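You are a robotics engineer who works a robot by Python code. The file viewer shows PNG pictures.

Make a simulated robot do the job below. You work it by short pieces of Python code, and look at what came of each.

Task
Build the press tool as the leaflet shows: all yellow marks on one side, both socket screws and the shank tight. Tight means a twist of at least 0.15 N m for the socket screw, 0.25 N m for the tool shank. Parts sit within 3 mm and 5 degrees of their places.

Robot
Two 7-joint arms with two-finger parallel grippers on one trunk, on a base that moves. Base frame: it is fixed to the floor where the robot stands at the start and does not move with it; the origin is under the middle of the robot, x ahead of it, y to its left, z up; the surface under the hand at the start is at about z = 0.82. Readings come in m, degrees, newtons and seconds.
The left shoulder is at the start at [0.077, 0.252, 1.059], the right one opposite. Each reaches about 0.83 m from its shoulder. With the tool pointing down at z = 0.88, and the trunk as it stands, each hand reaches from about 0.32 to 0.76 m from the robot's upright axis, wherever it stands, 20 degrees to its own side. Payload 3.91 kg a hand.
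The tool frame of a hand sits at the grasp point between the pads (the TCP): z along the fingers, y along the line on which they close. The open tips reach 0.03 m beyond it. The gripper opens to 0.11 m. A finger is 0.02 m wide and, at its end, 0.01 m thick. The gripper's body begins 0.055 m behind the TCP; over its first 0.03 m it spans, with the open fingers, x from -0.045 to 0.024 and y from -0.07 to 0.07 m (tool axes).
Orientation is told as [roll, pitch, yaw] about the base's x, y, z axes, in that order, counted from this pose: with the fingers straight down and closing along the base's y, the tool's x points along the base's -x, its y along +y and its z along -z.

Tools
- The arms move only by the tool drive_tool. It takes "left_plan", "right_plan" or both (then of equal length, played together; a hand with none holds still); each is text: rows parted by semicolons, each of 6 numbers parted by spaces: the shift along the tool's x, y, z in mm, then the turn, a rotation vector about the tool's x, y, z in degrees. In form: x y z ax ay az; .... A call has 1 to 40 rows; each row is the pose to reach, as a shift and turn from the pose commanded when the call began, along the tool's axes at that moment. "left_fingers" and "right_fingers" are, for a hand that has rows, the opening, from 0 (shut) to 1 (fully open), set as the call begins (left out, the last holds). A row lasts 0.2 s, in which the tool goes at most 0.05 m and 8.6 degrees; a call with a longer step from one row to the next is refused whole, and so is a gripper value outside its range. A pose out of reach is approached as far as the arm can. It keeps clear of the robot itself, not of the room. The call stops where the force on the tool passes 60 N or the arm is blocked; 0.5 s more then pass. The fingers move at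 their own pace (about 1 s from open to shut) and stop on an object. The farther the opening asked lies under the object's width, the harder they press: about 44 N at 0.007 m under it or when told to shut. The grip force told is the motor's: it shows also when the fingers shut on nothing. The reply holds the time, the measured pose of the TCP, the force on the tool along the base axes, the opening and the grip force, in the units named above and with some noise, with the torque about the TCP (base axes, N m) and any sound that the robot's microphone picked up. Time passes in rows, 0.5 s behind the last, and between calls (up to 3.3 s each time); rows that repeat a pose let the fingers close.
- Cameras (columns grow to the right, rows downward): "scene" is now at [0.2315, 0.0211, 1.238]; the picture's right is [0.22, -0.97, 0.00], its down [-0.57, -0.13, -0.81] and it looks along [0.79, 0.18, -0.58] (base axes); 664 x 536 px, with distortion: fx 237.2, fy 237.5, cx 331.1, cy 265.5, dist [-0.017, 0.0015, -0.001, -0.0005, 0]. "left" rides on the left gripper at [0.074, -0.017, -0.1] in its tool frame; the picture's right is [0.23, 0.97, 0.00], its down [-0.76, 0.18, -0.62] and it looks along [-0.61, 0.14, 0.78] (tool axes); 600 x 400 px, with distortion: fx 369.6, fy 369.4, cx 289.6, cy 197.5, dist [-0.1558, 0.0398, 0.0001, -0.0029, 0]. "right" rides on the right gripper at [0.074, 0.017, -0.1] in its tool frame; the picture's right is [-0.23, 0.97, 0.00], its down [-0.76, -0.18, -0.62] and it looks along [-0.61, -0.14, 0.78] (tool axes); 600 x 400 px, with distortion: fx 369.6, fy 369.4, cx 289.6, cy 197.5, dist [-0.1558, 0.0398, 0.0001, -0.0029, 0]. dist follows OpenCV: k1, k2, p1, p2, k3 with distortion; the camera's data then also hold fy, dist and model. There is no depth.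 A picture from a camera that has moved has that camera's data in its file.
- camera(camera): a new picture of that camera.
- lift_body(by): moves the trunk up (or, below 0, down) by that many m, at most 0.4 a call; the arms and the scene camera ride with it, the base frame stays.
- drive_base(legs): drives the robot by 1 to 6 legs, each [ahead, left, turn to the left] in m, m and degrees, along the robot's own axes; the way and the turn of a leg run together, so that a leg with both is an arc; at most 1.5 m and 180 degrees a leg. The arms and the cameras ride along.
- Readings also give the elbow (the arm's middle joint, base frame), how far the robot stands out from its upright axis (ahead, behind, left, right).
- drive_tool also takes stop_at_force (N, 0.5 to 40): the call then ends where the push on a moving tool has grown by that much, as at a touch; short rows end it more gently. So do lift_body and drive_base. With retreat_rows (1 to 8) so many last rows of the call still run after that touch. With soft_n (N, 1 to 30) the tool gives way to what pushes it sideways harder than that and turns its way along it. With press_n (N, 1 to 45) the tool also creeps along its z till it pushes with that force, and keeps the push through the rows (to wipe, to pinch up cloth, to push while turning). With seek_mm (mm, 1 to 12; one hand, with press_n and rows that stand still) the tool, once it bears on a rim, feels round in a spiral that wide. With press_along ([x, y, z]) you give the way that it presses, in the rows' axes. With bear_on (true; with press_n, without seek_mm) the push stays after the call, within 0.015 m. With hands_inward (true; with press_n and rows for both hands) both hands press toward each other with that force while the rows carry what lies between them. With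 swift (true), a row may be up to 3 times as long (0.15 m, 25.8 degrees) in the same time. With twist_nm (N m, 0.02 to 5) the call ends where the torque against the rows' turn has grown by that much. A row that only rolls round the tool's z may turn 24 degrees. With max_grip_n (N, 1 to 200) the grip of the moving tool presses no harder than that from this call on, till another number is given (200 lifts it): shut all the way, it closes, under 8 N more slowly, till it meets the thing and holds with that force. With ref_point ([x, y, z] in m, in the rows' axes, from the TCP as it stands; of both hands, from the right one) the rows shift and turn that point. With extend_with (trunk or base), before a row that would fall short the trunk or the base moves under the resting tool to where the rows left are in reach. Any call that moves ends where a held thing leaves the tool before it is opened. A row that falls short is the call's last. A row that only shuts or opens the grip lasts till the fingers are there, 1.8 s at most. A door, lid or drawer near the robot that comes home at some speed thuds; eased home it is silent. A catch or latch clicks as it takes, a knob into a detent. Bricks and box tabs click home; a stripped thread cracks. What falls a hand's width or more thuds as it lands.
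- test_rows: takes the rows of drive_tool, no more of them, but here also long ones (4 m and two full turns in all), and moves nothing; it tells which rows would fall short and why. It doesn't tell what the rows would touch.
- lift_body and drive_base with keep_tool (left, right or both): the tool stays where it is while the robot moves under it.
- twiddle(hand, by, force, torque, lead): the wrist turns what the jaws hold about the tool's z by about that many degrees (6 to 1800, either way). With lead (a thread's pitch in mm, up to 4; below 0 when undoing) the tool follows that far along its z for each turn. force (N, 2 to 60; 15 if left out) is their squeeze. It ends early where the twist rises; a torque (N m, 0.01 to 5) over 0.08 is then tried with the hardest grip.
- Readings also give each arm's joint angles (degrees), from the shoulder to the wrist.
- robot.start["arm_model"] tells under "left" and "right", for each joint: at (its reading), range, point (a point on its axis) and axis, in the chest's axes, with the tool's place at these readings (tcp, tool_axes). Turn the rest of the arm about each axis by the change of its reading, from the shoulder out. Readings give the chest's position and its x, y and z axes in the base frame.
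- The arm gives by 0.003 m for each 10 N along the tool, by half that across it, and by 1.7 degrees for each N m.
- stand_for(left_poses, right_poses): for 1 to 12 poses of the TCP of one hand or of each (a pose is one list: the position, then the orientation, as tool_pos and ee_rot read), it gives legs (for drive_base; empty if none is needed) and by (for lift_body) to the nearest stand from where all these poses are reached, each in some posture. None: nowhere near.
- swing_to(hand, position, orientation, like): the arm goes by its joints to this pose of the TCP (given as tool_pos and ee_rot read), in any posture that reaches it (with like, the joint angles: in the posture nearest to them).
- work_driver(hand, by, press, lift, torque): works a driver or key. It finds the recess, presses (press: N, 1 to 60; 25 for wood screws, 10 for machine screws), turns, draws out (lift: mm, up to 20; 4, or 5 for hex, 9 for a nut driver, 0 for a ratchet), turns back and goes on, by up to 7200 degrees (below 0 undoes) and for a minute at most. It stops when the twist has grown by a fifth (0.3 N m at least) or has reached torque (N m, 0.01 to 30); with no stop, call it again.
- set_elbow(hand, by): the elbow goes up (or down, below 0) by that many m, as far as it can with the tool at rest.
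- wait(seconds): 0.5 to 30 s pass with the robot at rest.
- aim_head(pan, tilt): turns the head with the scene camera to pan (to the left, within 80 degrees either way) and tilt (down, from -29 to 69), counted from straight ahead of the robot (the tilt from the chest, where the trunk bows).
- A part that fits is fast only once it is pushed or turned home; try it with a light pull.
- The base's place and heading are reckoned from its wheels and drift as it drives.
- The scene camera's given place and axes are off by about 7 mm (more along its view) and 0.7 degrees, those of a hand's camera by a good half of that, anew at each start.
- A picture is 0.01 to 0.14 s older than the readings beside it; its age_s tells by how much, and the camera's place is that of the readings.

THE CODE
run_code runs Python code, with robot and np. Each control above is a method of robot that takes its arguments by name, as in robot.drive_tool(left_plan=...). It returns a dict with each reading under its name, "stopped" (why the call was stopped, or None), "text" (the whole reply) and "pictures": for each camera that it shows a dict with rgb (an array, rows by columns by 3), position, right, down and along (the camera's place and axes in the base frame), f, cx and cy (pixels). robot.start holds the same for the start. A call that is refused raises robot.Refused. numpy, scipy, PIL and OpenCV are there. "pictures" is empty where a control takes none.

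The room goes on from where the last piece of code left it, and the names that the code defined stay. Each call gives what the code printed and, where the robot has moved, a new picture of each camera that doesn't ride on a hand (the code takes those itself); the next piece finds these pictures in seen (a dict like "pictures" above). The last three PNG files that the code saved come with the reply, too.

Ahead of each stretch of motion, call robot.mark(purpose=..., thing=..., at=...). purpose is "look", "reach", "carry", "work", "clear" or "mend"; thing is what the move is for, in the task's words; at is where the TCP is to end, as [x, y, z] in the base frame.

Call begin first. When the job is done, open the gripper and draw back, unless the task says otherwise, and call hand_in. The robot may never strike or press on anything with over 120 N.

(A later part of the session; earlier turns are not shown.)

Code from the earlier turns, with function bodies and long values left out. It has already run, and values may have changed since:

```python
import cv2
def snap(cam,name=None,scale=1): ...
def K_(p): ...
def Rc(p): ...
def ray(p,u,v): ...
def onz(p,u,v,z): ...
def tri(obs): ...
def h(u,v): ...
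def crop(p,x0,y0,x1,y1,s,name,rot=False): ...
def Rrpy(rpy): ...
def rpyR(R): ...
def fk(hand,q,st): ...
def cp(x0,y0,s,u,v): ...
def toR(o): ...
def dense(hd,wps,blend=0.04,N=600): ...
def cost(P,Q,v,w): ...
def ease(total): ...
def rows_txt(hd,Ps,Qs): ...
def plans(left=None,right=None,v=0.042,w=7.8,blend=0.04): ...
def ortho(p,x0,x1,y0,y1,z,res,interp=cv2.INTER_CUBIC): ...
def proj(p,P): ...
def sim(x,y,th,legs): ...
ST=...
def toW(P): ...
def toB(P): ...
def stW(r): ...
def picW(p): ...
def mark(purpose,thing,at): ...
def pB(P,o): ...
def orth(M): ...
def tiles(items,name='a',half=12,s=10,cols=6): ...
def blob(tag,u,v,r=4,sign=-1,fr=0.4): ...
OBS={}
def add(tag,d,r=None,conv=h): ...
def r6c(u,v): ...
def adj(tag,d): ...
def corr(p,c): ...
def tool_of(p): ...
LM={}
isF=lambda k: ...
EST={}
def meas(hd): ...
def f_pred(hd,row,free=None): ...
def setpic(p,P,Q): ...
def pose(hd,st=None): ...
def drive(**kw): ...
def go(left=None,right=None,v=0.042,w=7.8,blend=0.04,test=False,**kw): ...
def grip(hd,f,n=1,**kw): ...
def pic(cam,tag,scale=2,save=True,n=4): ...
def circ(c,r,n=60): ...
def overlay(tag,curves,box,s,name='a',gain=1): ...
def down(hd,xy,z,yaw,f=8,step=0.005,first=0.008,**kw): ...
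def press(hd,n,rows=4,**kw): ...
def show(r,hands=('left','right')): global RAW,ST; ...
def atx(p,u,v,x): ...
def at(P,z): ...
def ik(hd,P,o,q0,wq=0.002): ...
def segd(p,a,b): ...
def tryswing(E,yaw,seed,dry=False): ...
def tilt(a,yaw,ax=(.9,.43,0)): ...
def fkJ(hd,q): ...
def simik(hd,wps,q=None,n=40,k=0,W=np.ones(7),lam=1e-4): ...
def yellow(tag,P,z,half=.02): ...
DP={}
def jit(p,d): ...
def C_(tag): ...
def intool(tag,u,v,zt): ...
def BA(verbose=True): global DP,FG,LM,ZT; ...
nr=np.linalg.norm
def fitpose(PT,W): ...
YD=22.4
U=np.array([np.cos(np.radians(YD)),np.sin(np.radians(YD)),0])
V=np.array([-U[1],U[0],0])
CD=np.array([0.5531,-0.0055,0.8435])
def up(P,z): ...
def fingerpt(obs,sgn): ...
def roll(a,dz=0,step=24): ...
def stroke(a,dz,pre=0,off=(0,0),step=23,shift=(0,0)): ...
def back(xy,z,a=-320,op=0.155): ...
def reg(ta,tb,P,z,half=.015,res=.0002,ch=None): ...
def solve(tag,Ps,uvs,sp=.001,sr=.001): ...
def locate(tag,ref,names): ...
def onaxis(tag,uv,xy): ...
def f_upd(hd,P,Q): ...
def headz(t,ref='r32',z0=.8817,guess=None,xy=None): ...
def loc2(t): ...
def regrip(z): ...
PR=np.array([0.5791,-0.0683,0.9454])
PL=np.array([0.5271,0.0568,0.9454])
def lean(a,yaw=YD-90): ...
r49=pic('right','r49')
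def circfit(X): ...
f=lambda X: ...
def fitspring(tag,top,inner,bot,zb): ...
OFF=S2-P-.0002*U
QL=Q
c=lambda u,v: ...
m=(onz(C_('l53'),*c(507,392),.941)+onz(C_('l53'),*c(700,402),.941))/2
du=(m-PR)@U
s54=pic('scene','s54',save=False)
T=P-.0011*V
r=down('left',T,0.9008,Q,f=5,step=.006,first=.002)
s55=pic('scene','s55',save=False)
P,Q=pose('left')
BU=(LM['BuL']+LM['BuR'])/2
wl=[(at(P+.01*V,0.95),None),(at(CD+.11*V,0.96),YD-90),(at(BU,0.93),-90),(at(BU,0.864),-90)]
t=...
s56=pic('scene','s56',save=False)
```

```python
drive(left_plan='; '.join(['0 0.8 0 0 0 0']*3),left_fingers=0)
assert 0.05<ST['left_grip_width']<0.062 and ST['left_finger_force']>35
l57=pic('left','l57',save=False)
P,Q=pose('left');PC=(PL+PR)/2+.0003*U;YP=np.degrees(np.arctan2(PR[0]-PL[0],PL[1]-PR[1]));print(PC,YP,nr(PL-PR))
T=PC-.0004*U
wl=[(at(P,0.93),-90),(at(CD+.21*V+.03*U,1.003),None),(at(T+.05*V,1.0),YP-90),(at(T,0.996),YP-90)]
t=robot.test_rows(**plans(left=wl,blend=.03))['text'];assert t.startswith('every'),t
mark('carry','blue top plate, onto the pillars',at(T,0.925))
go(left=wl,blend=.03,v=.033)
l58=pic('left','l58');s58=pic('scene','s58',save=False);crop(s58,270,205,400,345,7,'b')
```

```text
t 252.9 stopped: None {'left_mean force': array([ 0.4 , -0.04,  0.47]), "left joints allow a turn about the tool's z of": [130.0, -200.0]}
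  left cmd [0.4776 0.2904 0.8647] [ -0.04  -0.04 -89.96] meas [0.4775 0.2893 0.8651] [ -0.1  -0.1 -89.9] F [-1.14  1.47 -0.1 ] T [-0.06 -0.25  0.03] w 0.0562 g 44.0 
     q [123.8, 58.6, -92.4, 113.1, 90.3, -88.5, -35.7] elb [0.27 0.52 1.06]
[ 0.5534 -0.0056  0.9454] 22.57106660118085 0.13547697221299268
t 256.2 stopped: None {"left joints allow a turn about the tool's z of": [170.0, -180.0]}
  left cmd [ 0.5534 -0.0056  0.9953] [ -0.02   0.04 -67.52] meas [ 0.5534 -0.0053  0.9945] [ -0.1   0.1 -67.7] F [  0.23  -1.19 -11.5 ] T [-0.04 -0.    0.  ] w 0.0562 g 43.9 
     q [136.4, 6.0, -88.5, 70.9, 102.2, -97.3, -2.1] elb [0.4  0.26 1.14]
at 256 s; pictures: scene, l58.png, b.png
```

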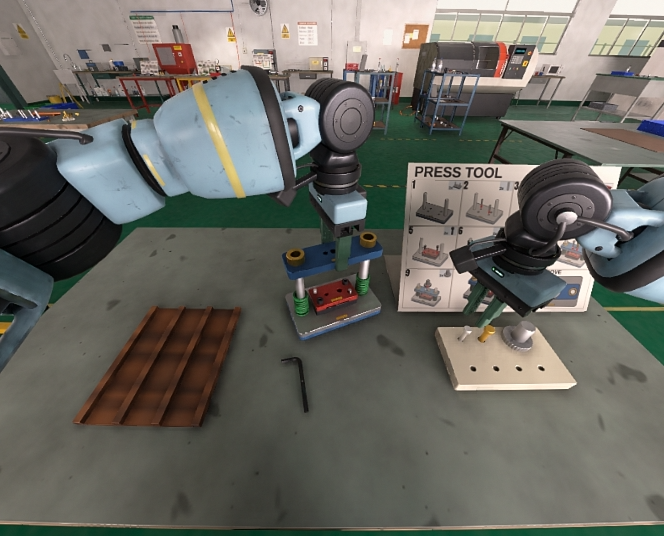

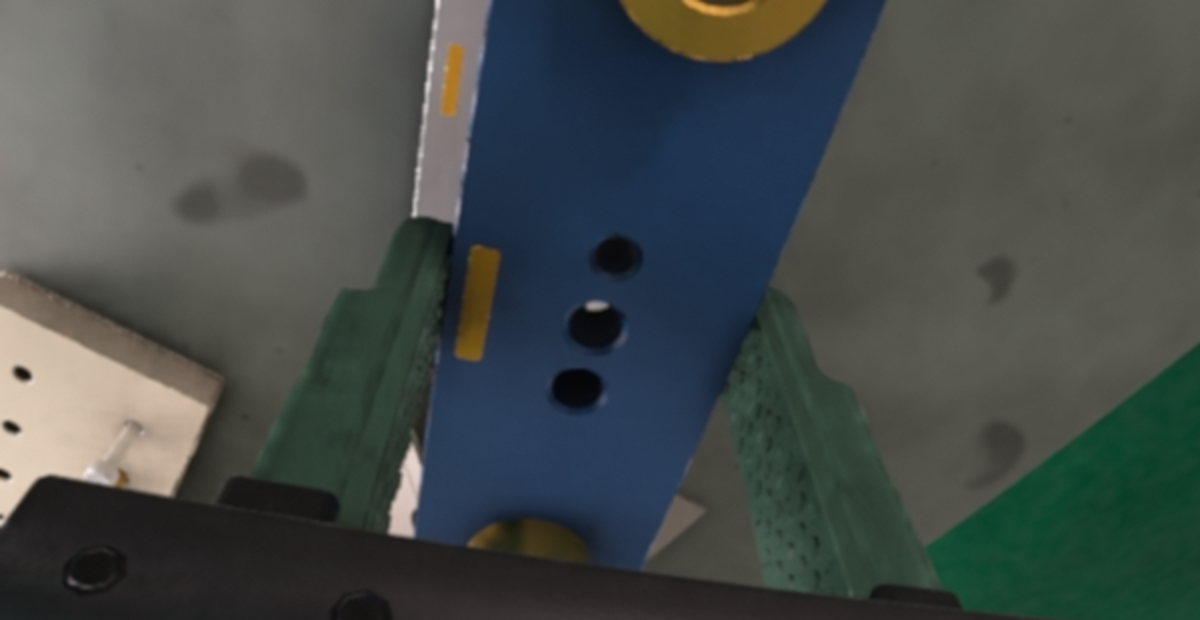

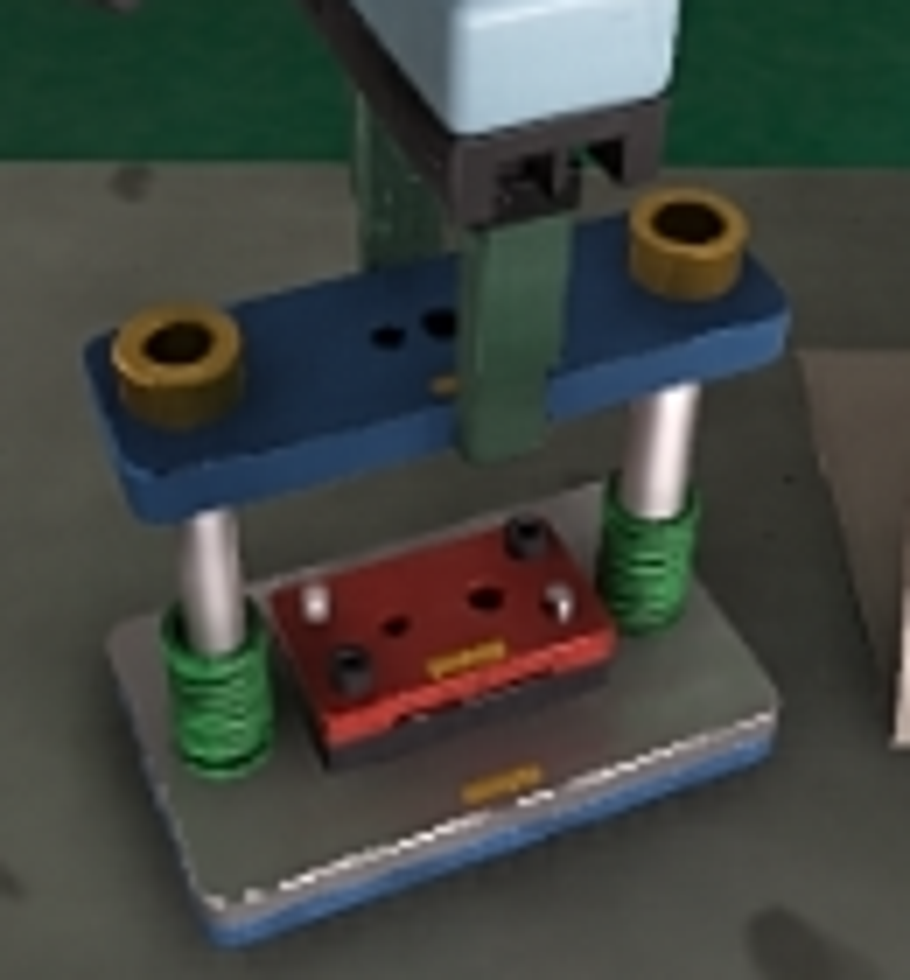

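```python
Pb=onz(C_('l21'),*h(1060,345),ZT);DP.pop('l58',None)
uv=[yellow('l58',LM['hY'],LM['hY'][2],half=.016),blob('l58',*h(139,166),r=3),blob('l58',*h(22,373),r=5),proj(C_('l58'),Pb+reg('l21','l58',Pb,ZT)[0])[0]]
print(solve('l58',[LM['hY'],LM['k3'],LM['w1'],Pb],uv,sp=.0007),DP['l58'])
zt=.0162
for k,u in dict(uL=(617,258),uM=(596,327),uR=(577,390)).items(): print(k,intool('l58',*h(*u),zt)*1e3)
print('bush',circfit([intool('l58',*h(*u),zt-.0137)*1e3 for u in ((621,1),(650,38),(720,62),(790,38),(827,1))]))
print('edges',[intool('l58',*h(*u),zt)*1e3 for u in ((886,1),(642,568),(490,1),(415,535))])
tiles([(t,k,*h(*u)) for t in ('l57','l58') for k,u in dict(uL=(617,258),uM=(596,327),uR=(577,390),bush=(720,62),bushR=(528,519)).items()],cols=5,half=20,s=5,name='b')
P,Q=tool_of(jit(l58,DP['l58']))
overlay('s58',[circ(P+Q@[.0685,0.0004,.0025],.0085,20),circ(P+Q@[-.0675,.0004,.0025],.0095,20),circ(LM['qPR'],.006,12),circ(LM['hY'],.0005,5)],(275,220,385,325),9)
```

```text
0.6968762807791791 [-0.0013 -0.0007 -0.0005  0.      0.     -0.0015]
uL [15.305   0.4225 16.2   ]
uM [ 0.5278  0.2376 16.2   ]
uR [-14.7483   0.0845  16.2   ]
bush (array([68.5857,  0.2914]), np.float64(15.101134474279851))
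edges [array([66.4055, 28.3577, 16.2   ]), array([-65.8293,  28.1397,  16.2   ]), array([ 52.0183, -27.7508,  16.2   ]), array([-66.0321, -27.6797,  16.2   ])]
at 256 s; pictures: b.png, a.png
```

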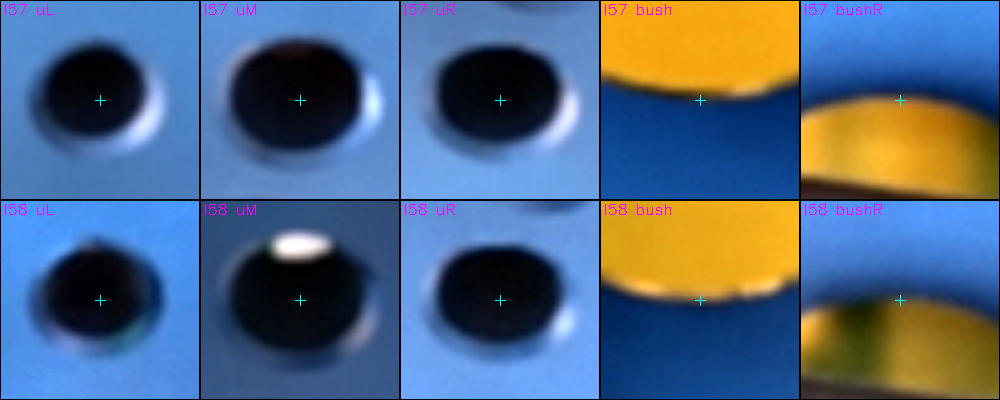

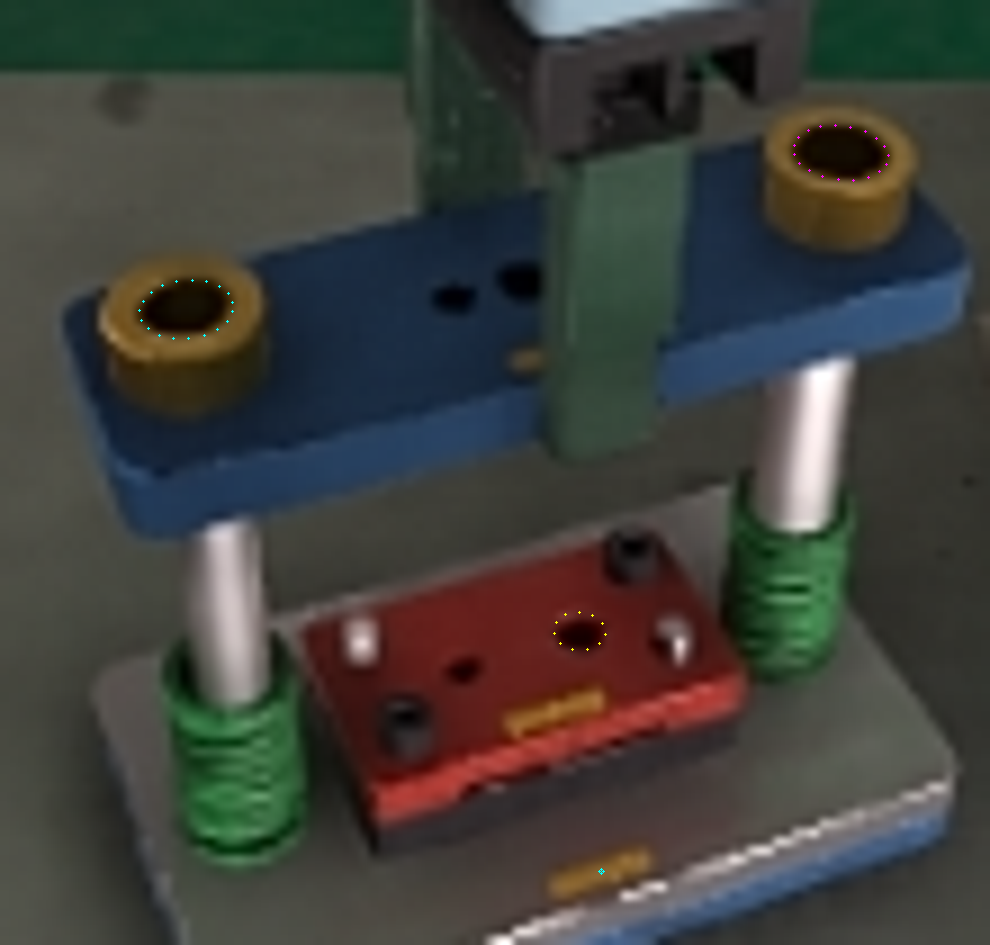

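```python
PC=np.array([.5534,-.0057,0]);T=PC-toR(-67.5)@[.00045,.00027,0]-DP['l58'][:3];print(T)
mark('work','blue top plate, down the pillars onto the springs',at(T,0.925))
r=down('left',T,0.918,-67.42,f=10,step=.005)
l59=pic('left','l59');s59=pic('scene','s59',save=False);crop(s59,270,205,400,345,7,'b')
```

```text
[ 0.5546 -0.0056  0.0005]
t 260.1 stopped: stopped in row 16 (left hand): the force on the tool changed by as much as was asked; the commanded pose now lies on the row's line, as far along as the tool got {"left joints allow a turn about the tool's z of": [170.0, -170.0]}
  left cmd [ 0.5553 -0.0062  0.9238] [ -0.03  -0.01 -67.36] meas [ 0.5554 -0.0066  0.9242] [ -0.1  -0.  -67.2] F [ -0.    0.2 -10.8] T [-0.16 -0.06  0.03] w 0.0562 g 43.8 
     q [130.6, 7.0, -91.9, 74.3, 98.0, -91.2, -0.2] elb [0.41 0.26 1.1 ]
at 260 s; pictures: scene, l59.png, b.png
```

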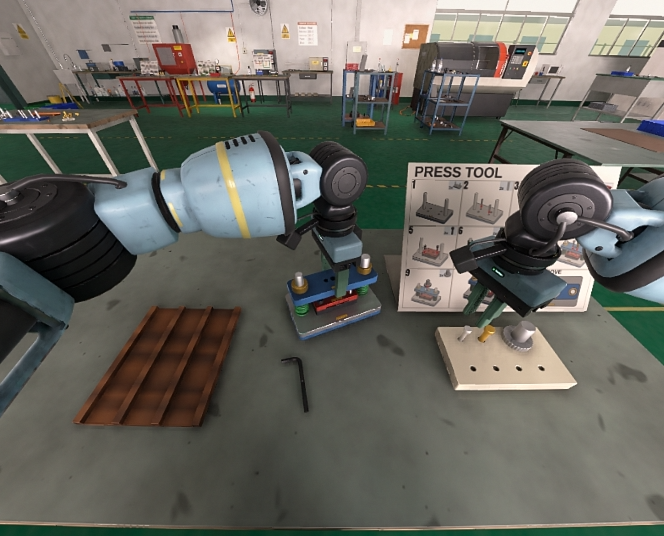

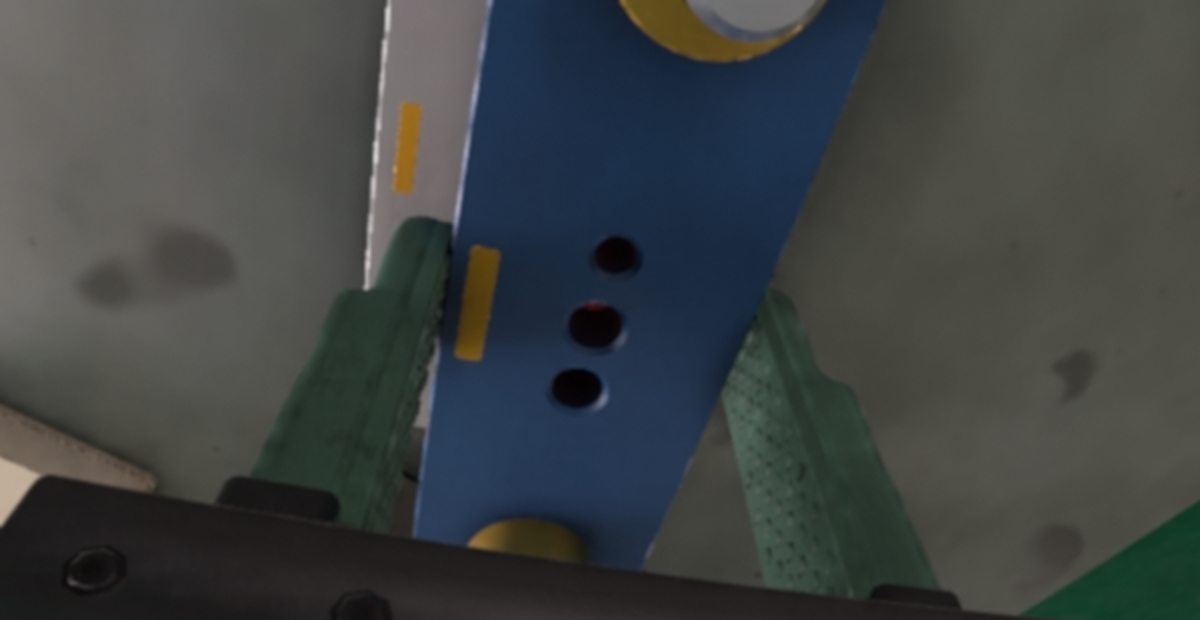

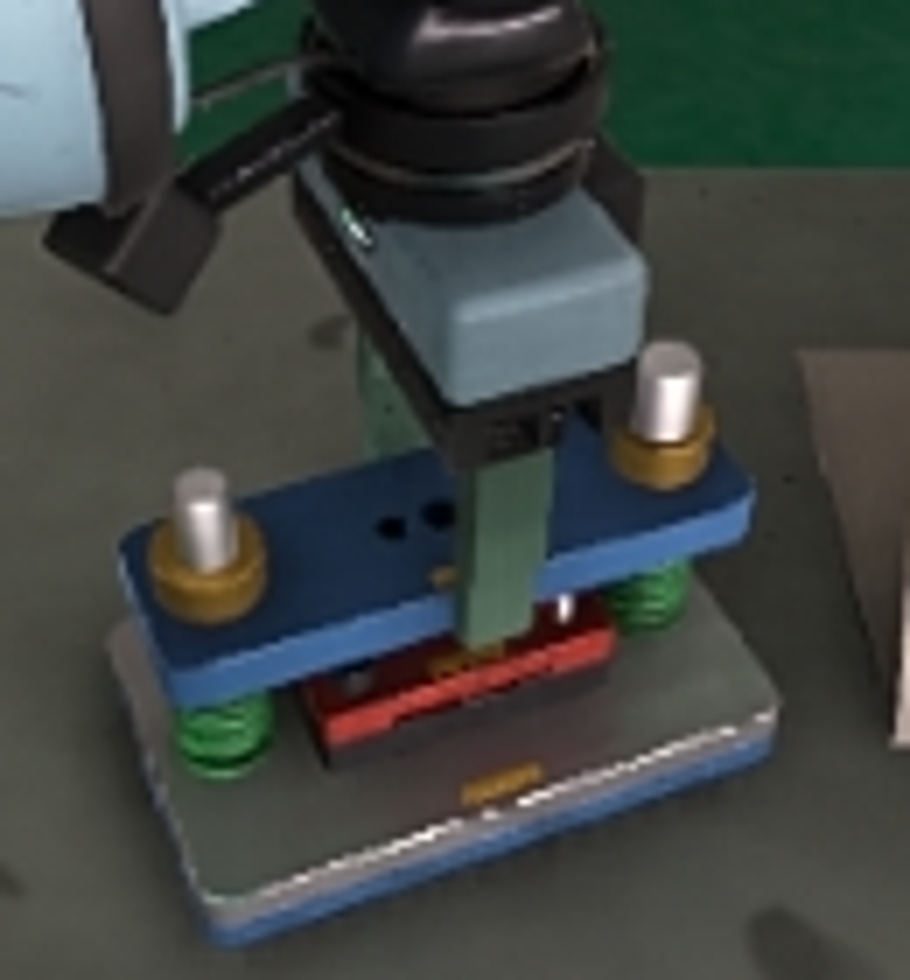

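```python
I=add('r49',dict(w1=(373,145),w2=(371,271),g1=(830,238),ps=(573,229),arr9=(1033,146)))+add('r49',dict(k2=(724,118)),r=5)+add('r41',dict(sh=(871,284)))+add('r17',dict(sh=(786,342)))+add('r5',dict(sh=(106,315),pg=(227,274)))
tiles(I,cols=5,half=32,s=4,name='b')
kk=['w1','w2','g1','ps','arr9'];print(solve('r49',[LM[k] for k in kk],[OBS[('r49',k)] for k in kk],sr=.002),DP['r49'])
print(tri([(C_(t),*OBS[(t,'sh')]) for t in ('r41','r17','r5','s6')]))
a,b=LM['ps'],LM['pg']
overlay('r13',[circ(a,.007),circ(a-[0,0,.008],.007),circ(up(a,.842),.0045),circ(b,.008),circ(b-[0,0,.008],.008),circ(up(b,.842),.0058)],(390,40,520,235),5)
```

```text
1.291847981714625 [ 0.0011 -0.0013 -0.      0.001   0.0002  0.0021]
(array([ 0.4613, -0.351 ,  0.8875]), [array([ 0.3, -0.3]), array([-1.7, -0.2]), array([0.3, 0.8]), array([-0.,  0.])])
at 260 s; pictures: b.png, a.png
```

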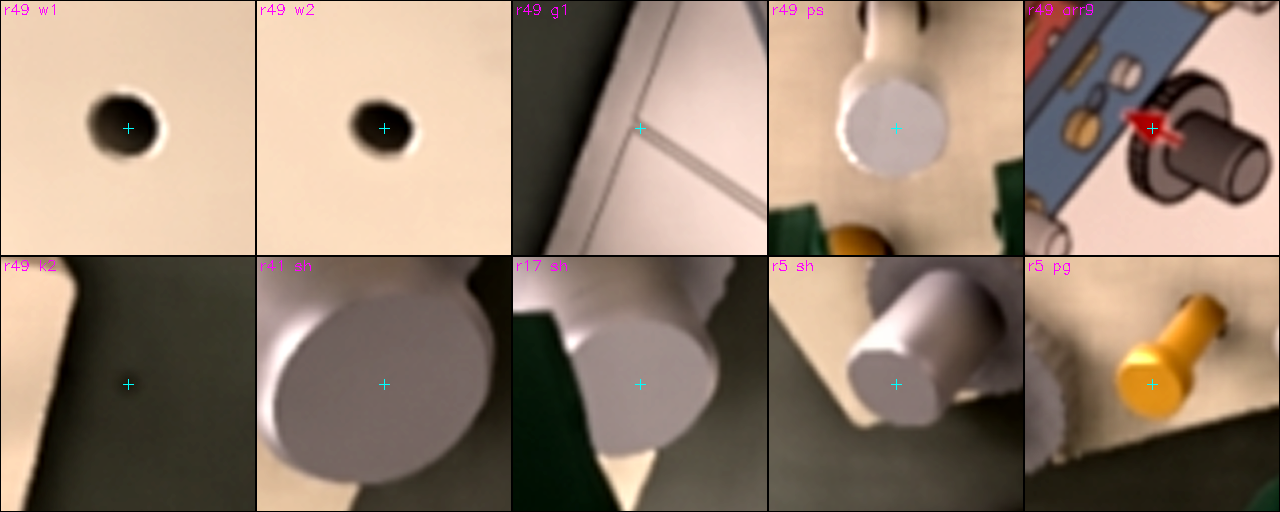

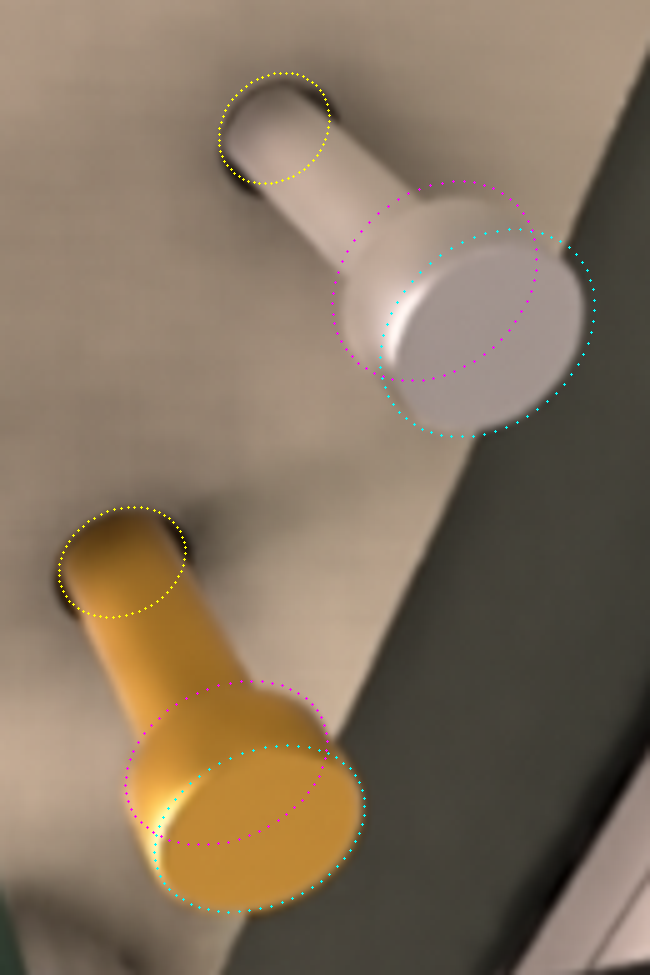

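```python
P,Q=pose('left');mark('clear','blue top plate',at(P,0.99))
drive(left_plan='0 0 1 0 0 0; 0 0 1 0 0 0',left_fingers=0.72);assert ST['left_grip_width']>0.065
l60=pic('left','l60',save=False)
e=EST['right'];e['P']=e['P']+DP['r49'][:3];e['Q']=cv2.Rodrigues(DP['r49'][3:])[0]@e['Q'];e['vP'][:]=.0003**2
s=onz(C_('r49'),*OBS[('r49','ps')],LM['ps'][2])+.0003*U;print(s,pose('right')[0],tool_of(jit(r49,DP['r49']))[0])
EST['right']['P']=tool_of(jit(r49,DP['r49']))[0]
wl=[(at(P,0.99),None),(at(CD+.1*V,1.0),None),([0.46,0.27,0.99],YD-90)]
wr=[(at(s,0.92),YD-90),(at(s,0.9038),YD-90)]
mark('reach','silver punch (the left hand draws back)',at(s,0.9038))
go(left=wl,right=wr,right_fingers=0.25,blend=.03)
r61=pic('right','r61');l61=pic('left','l61');s61=pic('scene','s61',save=False);crop(s61,270,225,400,345,7,'b')
```

```text
t 260.8 stopped: None {"left joints allow a turn about the tool's z of": [170.0, -170.0]}
  left cmd [ 0.5549 -0.0057  0.9232] [ -0.03  -0.02 -67.29] meas [ 0.554  -0.0058  0.9242] [ -0.   -0.1 -67.1] F [-0.39 -0.51  0.2 ] T [ 0.02 -0.04  0.02] w 0.079 g 0.1 
     q [130.4, 7.1, -91.9, 74.5, 97.9, -91.1, -0.1] elb [0.41 0.27 1.1 ]
[ 0.4606 -0.246   0.8803] [ 0.4643 -0.2486  0.9353] [ 0.4636 -0.2484  0.9356]
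t 263.4 stopped: None {"left joints allow a turn about the tool's z of": [160.0, -180.0], "right joints allow a turn about the tool's z of": [220.0, -120.0]}
  left cmd [0.4591 0.2702 0.9899] [  0.02  -0.06 -67.61] meas [0.4578 0.2701 0.9893] [  0.1  -0.2 -67.7] F [-0.12  0.7  -0.1 ] T [ 0.   -0.04 -0.01] w 0.079 g 0.1 
     q [136.5, 56.0, -85.3, 113.6, 104.0, -101.3, -8.6] elb [0.28 0.51 1.11]
  right cmd [ 0.4584 -0.246   0.9041] [  0.    -0.05 -67.6 ] meas [ 0.4595 -0.2453  0.9039] [  0.   -0.3 -67.6] F [ 0.01 -0.3  -0.3 ] T [ 0.   -0.03  0.01] w 0.0275 g 0.0 
     q [120.0, 54.5, -80.5, 117.8, -88.1, 97.4, -48.8] elb [ 0.3  -0.51  1.05]
at 263 s; pictures: scene, r61.png, l61.png, b.png
```

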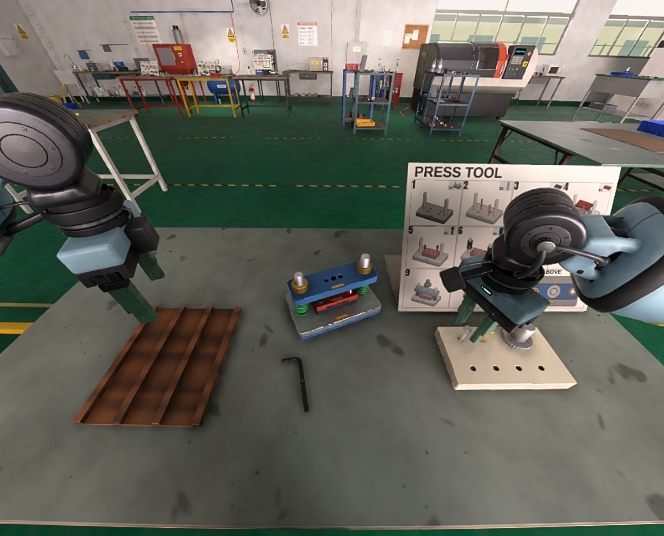

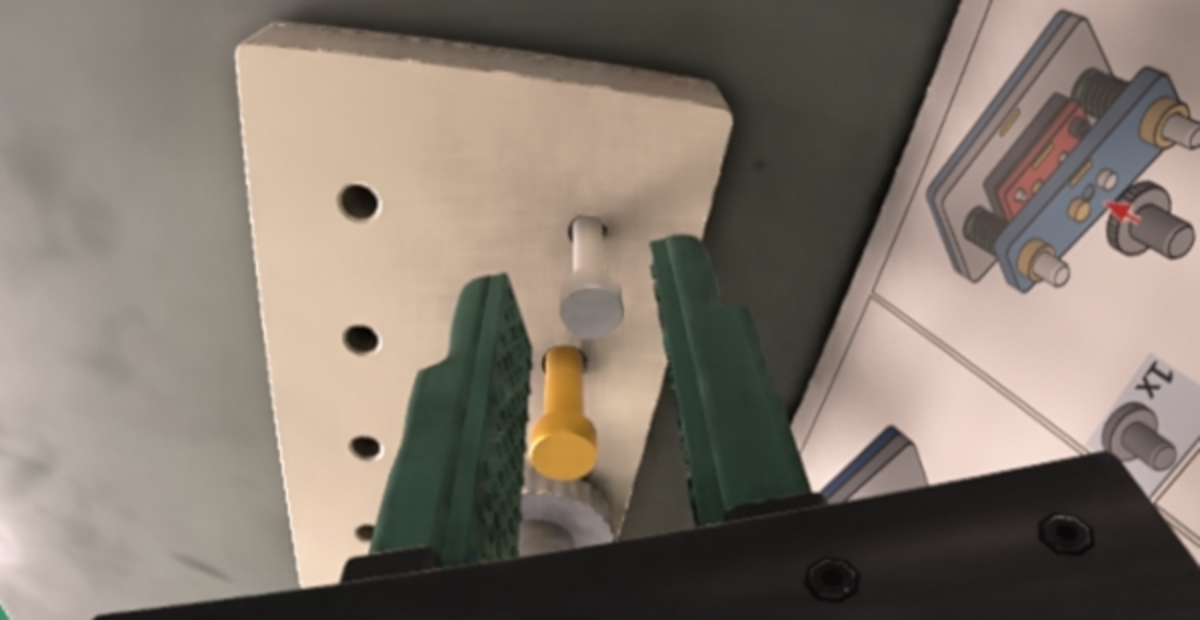

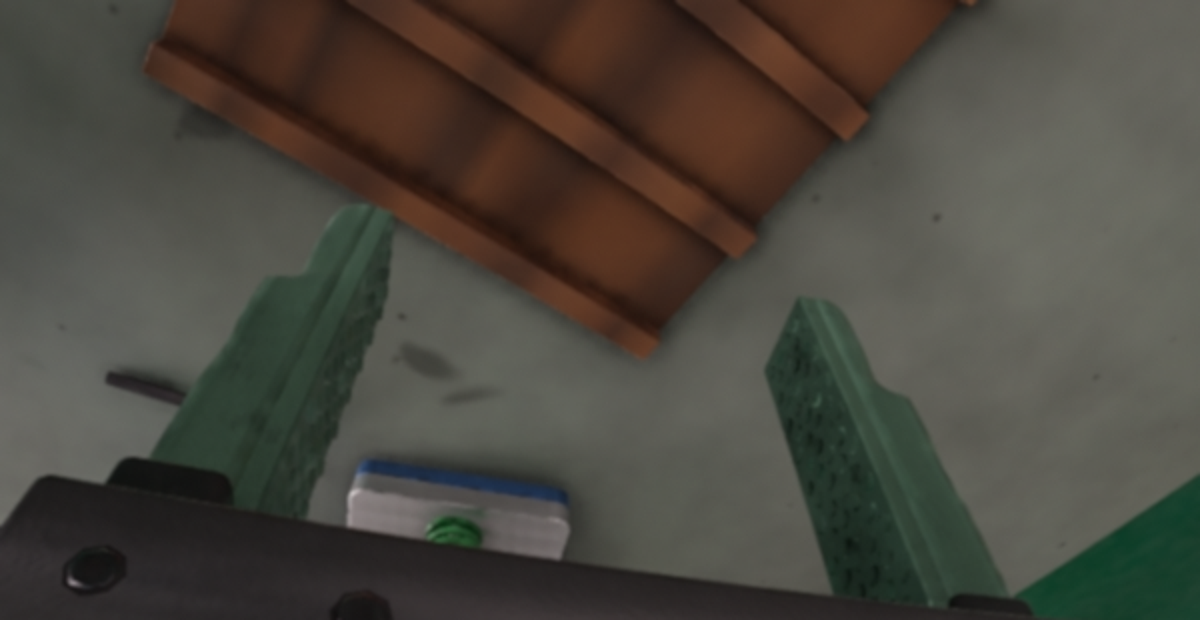

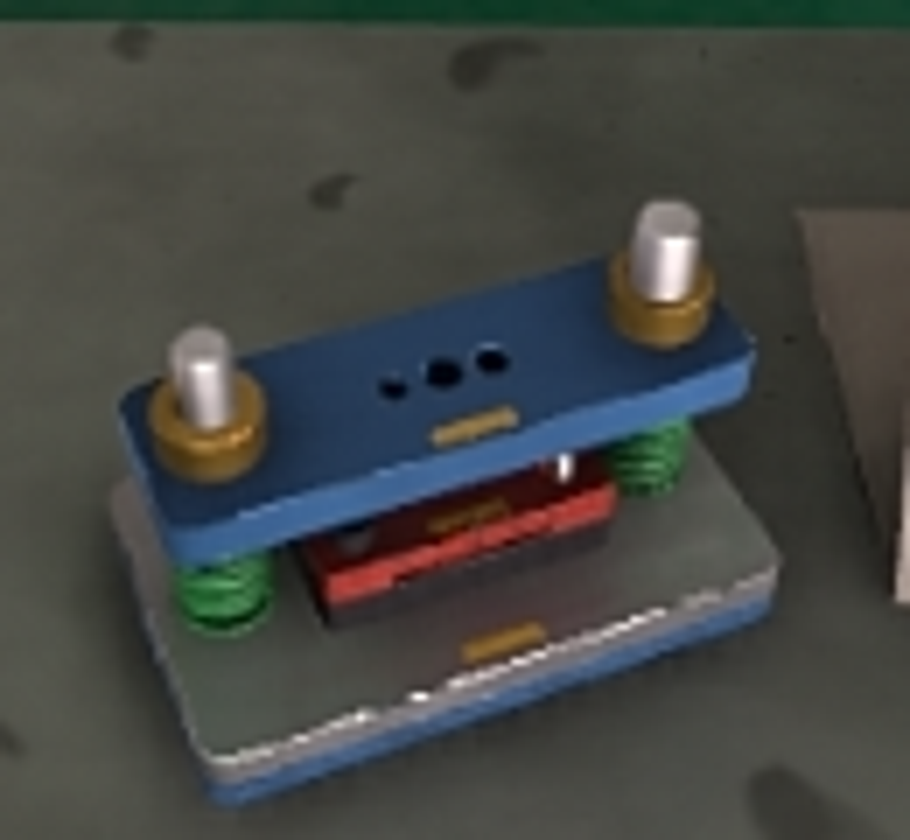

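```python
ZP=0.9040-LM['ps'][2];t=intool('r61',*h(593,312),ZP);print(t*1e3,intool('r61',*h(587,233),.062)*1e3)
d=np.clip([t[0]*1e3,t[1]*1e3+.3],-2,2)
drive(right_plan='%.2f %.2f 0 0 0 0'%tuple(d),right_fingers=0.17);grip('right',0)
assert 0.009<ST['right_grip_width']<0.015
r62=pic('right','r62',save=False)
ZB=0.9078;PC=np.array([.5535,-.0057,ZB]);HL=PC+.015*V;HR=PC-.015*V
P,_=pose('right');H=HL+.0003*U
wr=[(at(P,0.975),YD-90),(at(H-.075*U-.03*V,1.015),None),(at(H,1.012),None),(at(H,1.0),YD-90)]
t=robot.test_rows(**plans(right=wr+[(at(H,.94),YD-90)],blend=.03))['text'];assert t.startswith('every'),t
mark('carry','silver punch, to the left hole of the top plate',at(H,0.939))
go(right=wr,blend=.03,v=.038)
r63=pic('right','r63');s63=pic('scene','s63',save=False)
P,Q=pose('right');s=P+Q@[0,-.0003,ZP]
overlay('r63',[circ(HL,.0047),circ(PC,.006),circ(HR,.006),circ(LM['hY'],.0005),circ(s,.0062),circ(s-[0,0,.054],.003),circ(PL,.006)],(200,10,360,180),6,gain=1.3)
overlay('s63',[circ(HL,.0047,12),circ(s-[0,0,.054],.003,12)],(295,235,375,305),10,name='b')
```

```text
[-0.963   0.8101 23.7373] [-1.8251 -0.0363 62.    ]
t 264.1 stopped: None {"right joints allow a turn about the tool's z of": [220.0, -120.0]}
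  right cmd [ 0.4604 -0.2465  0.9017] [  0.02  -0.08 -67.59] meas [ 0.4617 -0.2461  0.9019] [  0.1  -0.3 -67.6] F [-0.69 -0.22 -0.3 ] T [0.01 0.   0.02] w 0.0187 g 0.2 
     q [120.0, 54.3, -80.5, 117.3, -88.2, 97.4, -49.1] elb [ 0.3  -0.51  1.05]
t 264.7 stopped: None {'right_mean force': array([-0.16, -0.18, -0.11]), "right joints allow a turn about the tool's z of": [220.0, -120.0]}
  right cmd [ 0.4604 -0.2465  0.9017] [  0.02  -0.08 -67.59] meas [ 0.4616 -0.246   0.9019] [  0.1  -0.3 -67.6] F [-0.18 -0.8   0.4 ] T [-0.01 -0.01  0.01] w 0.0114 g 44.1 
     q [119.9, 54.3, -80.5, 117.3, -88.2, 97.4, -49.1] elb [ 0.3  -0.51  1.05]
t 267.5 stopped: None {"right joints allow a turn about the tool's z of": [240.0, -120.0]}
  right cmd [0.5489 0.008  1.0004] [ -0.04  -0.01 -67.61] meas [0.5504 0.0084 1.0011] [ -0.2  -0.  -67.7] F [0.29 0.31 0.3 ] T [ 0.02 -0.01 -0.04] w 0.0114 g 44.2 
     q [136.2, 6.1, -86.8, 70.7, -78.4, 99.0, -46.1] elb [ 0.4  -0.25  1.14]
at 267 s; pictures: scene, r63.png, a.png, b.png
```

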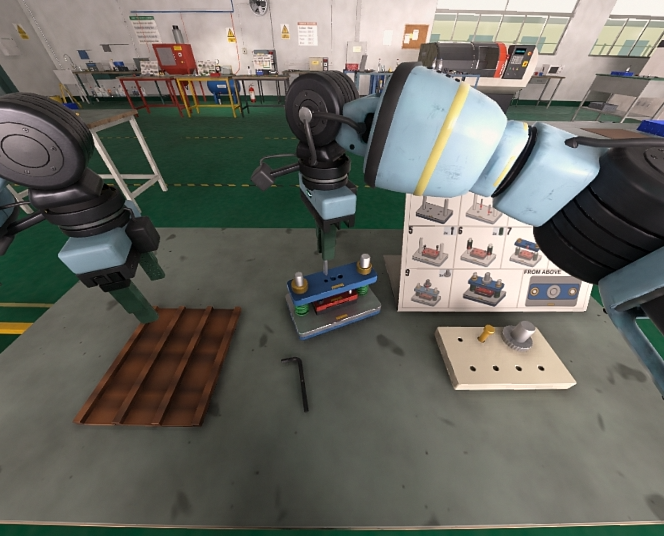

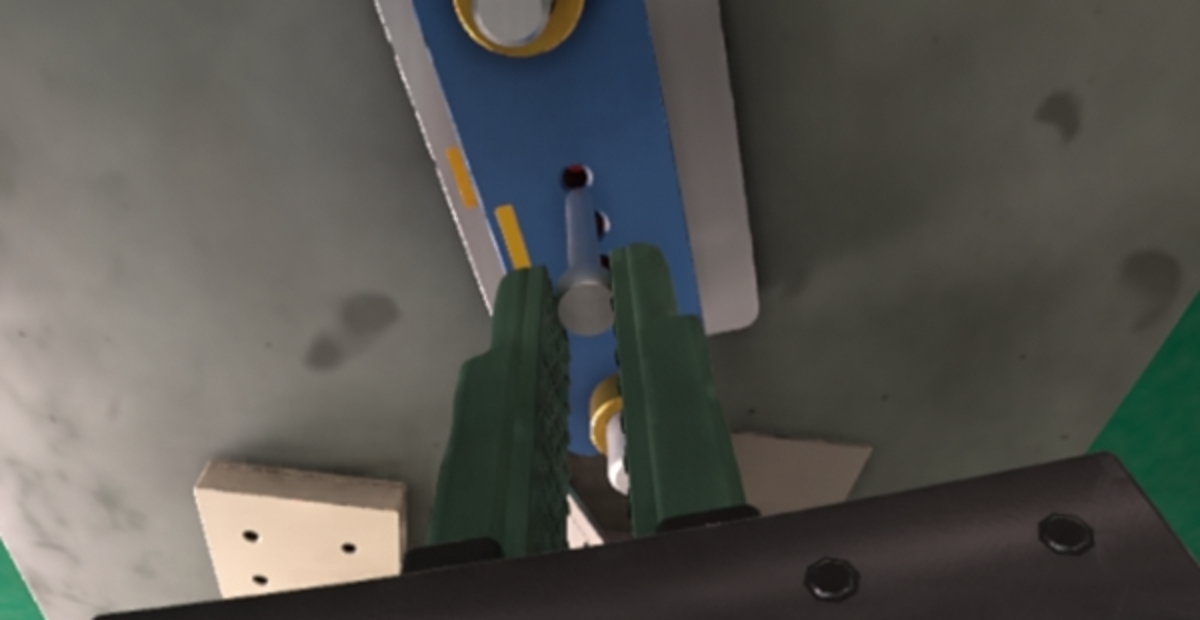

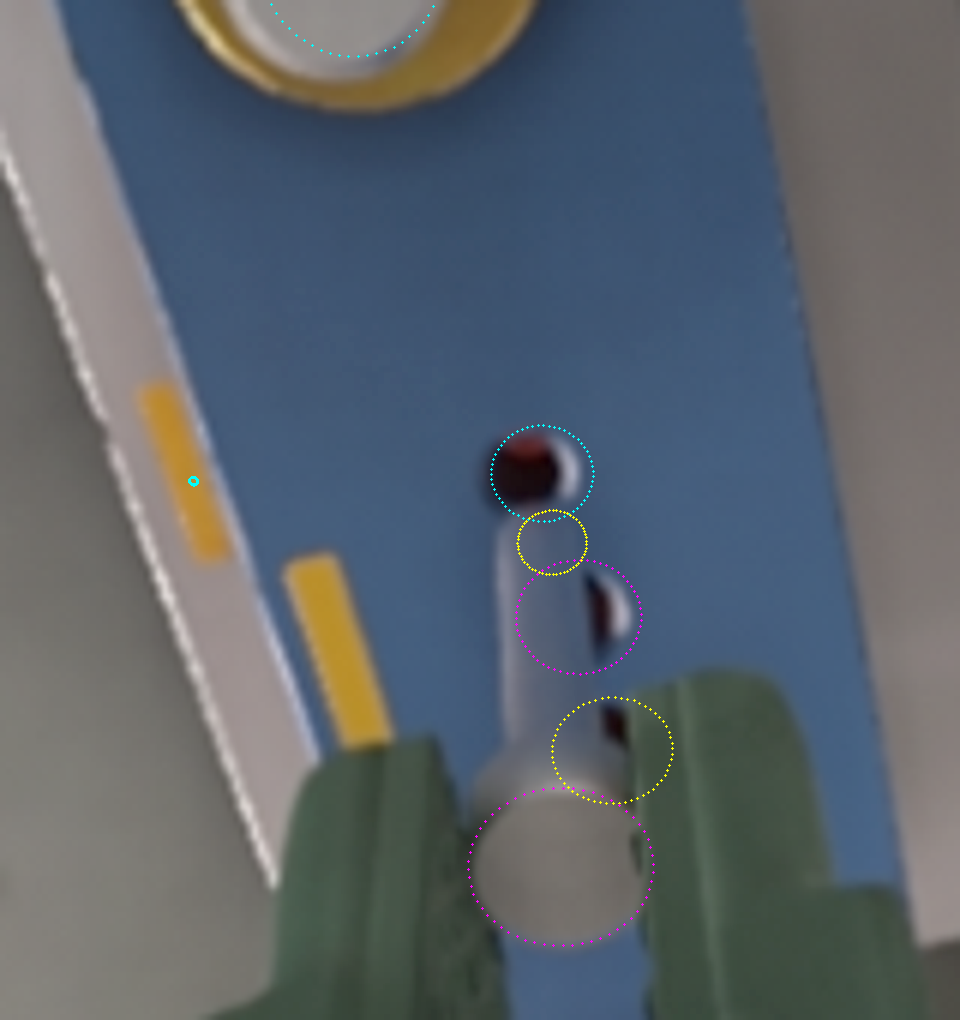

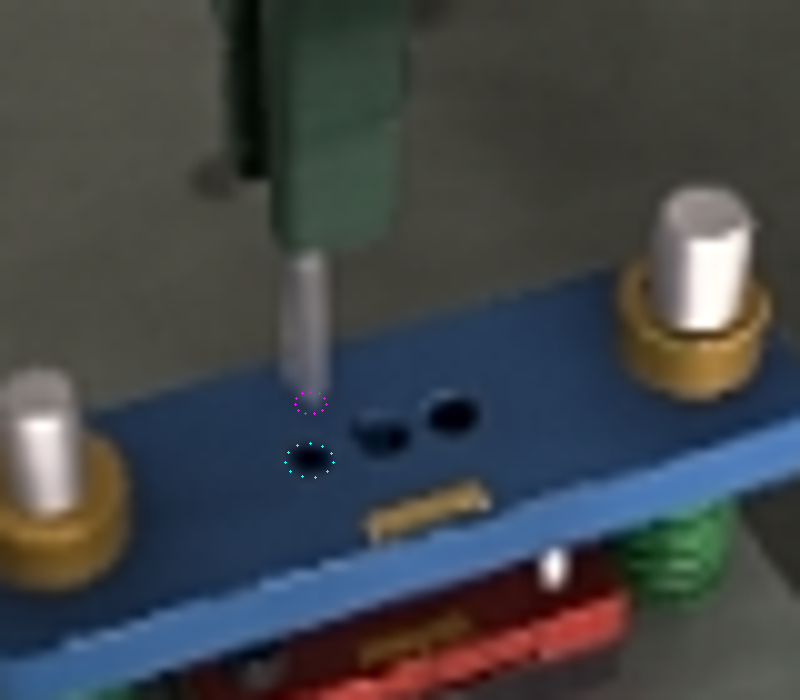

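```python
print(pose('right'))
p=pic('right','r64')
```

```text
(array([0.5489, 0.008 , 1.0004]), array([[-0.3808,  0.9246, -0.0006],
       [ 0.9246,  0.3808, -0.0005],
       [-0.0002, -0.0008, -1.    ]]))
at 267 s; pictures: r64.png
```

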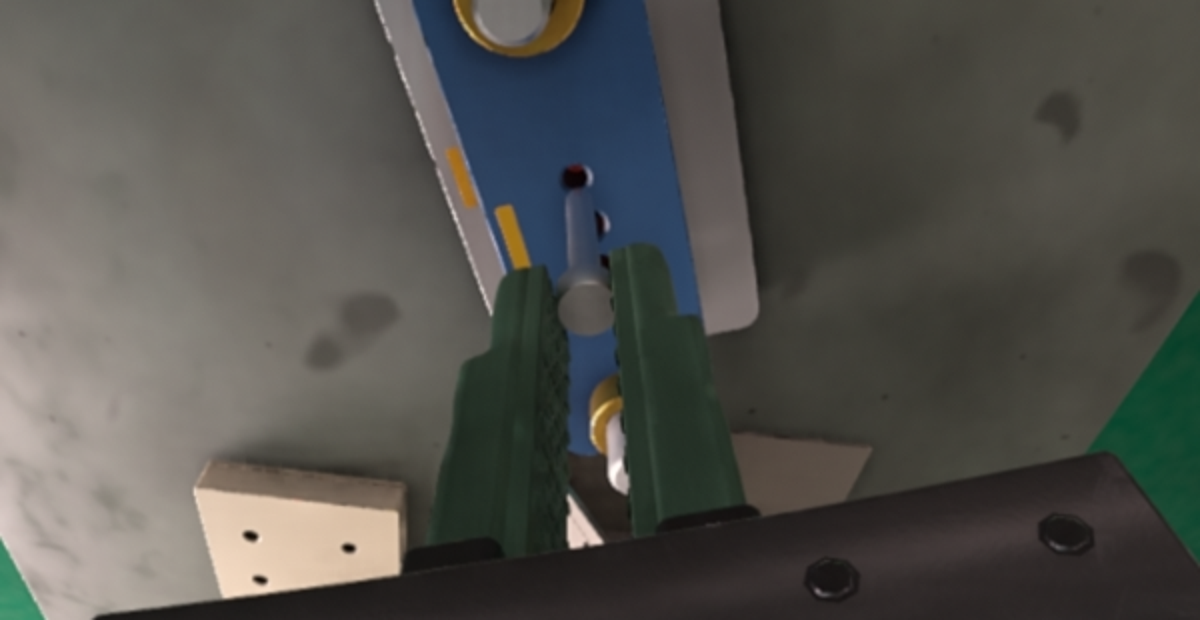

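```python
P,Q=pose('right');T=P-0.0003*U+0.0002*V
print(T,HL)
mark('carry','silver punch',up(T,0.939))
down('right',T,0.938,YD-90,f=4)
p=pic('right','r65')
```

```text
[0.5485 0.0081 1.0004] [0.5478 0.0082 0.9078]
t 270.7 stopped: stopped in row 13 (right hand): the force on the tool changed by as much as was asked; the commanded pose now lies on the row's line, as far along as the tool got {"right joints allow a turn about the tool's z of": [220.0, -120.0]}
  right cmd [0.5491 0.0084 0.9464] [ -0.11  -0.   -67.59] meas [0.5498 0.0084 0.9458] [ -0.4  -0.  -67.6] F [-2.39 -0.56  0.2 ] T [-0.02  0.04  0.01] w 0.0114 g 44.2 
     q [131.2, 7.6, -89.3, 74.9, -81.9, 94.3, -44.4] elb [ 0.41 -0.26  1.11]
at 271 s; pictures: scene, r65.png
```

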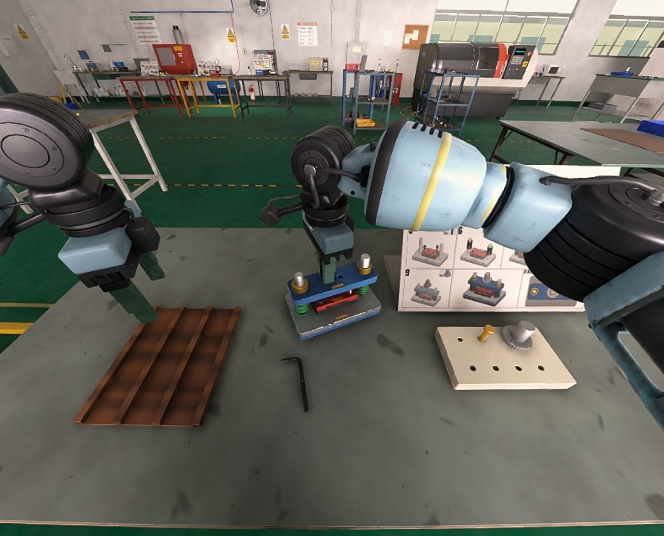

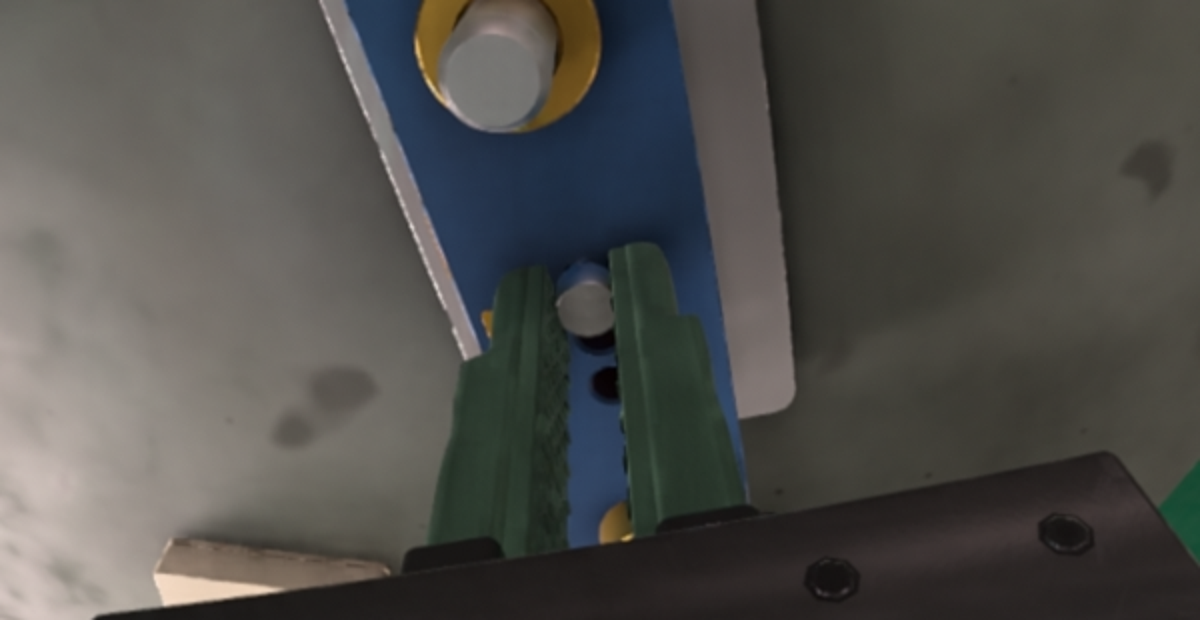

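```python
P,Q=pose('right');T=P-0.0006*U
down('right',T,0.9385,YD-90,f=6,step=0.002,first=0.002)
p=pic('right','r66')
```

```text
t 271.8 stopped: None {"right joints allow a turn about the tool's z of": [220.0, -120.0]}
  right cmd [0.5486 0.0082 0.9385] [ -0.   -0.  -67.6] meas [0.5491 0.0076 0.9403] [  0.2  -0.2 -67.5] F [-2.86 -1.77  5.4 ] T [-0.02  0.1   0.05] w 0.0114 g 44.1 
     q [130.8, 7.8, -89.6, 75.6, -82.6, 93.6, -44.0] elb [ 0.41 -0.27  1.11]
at 272 s; pictures: scene, r66.png
```

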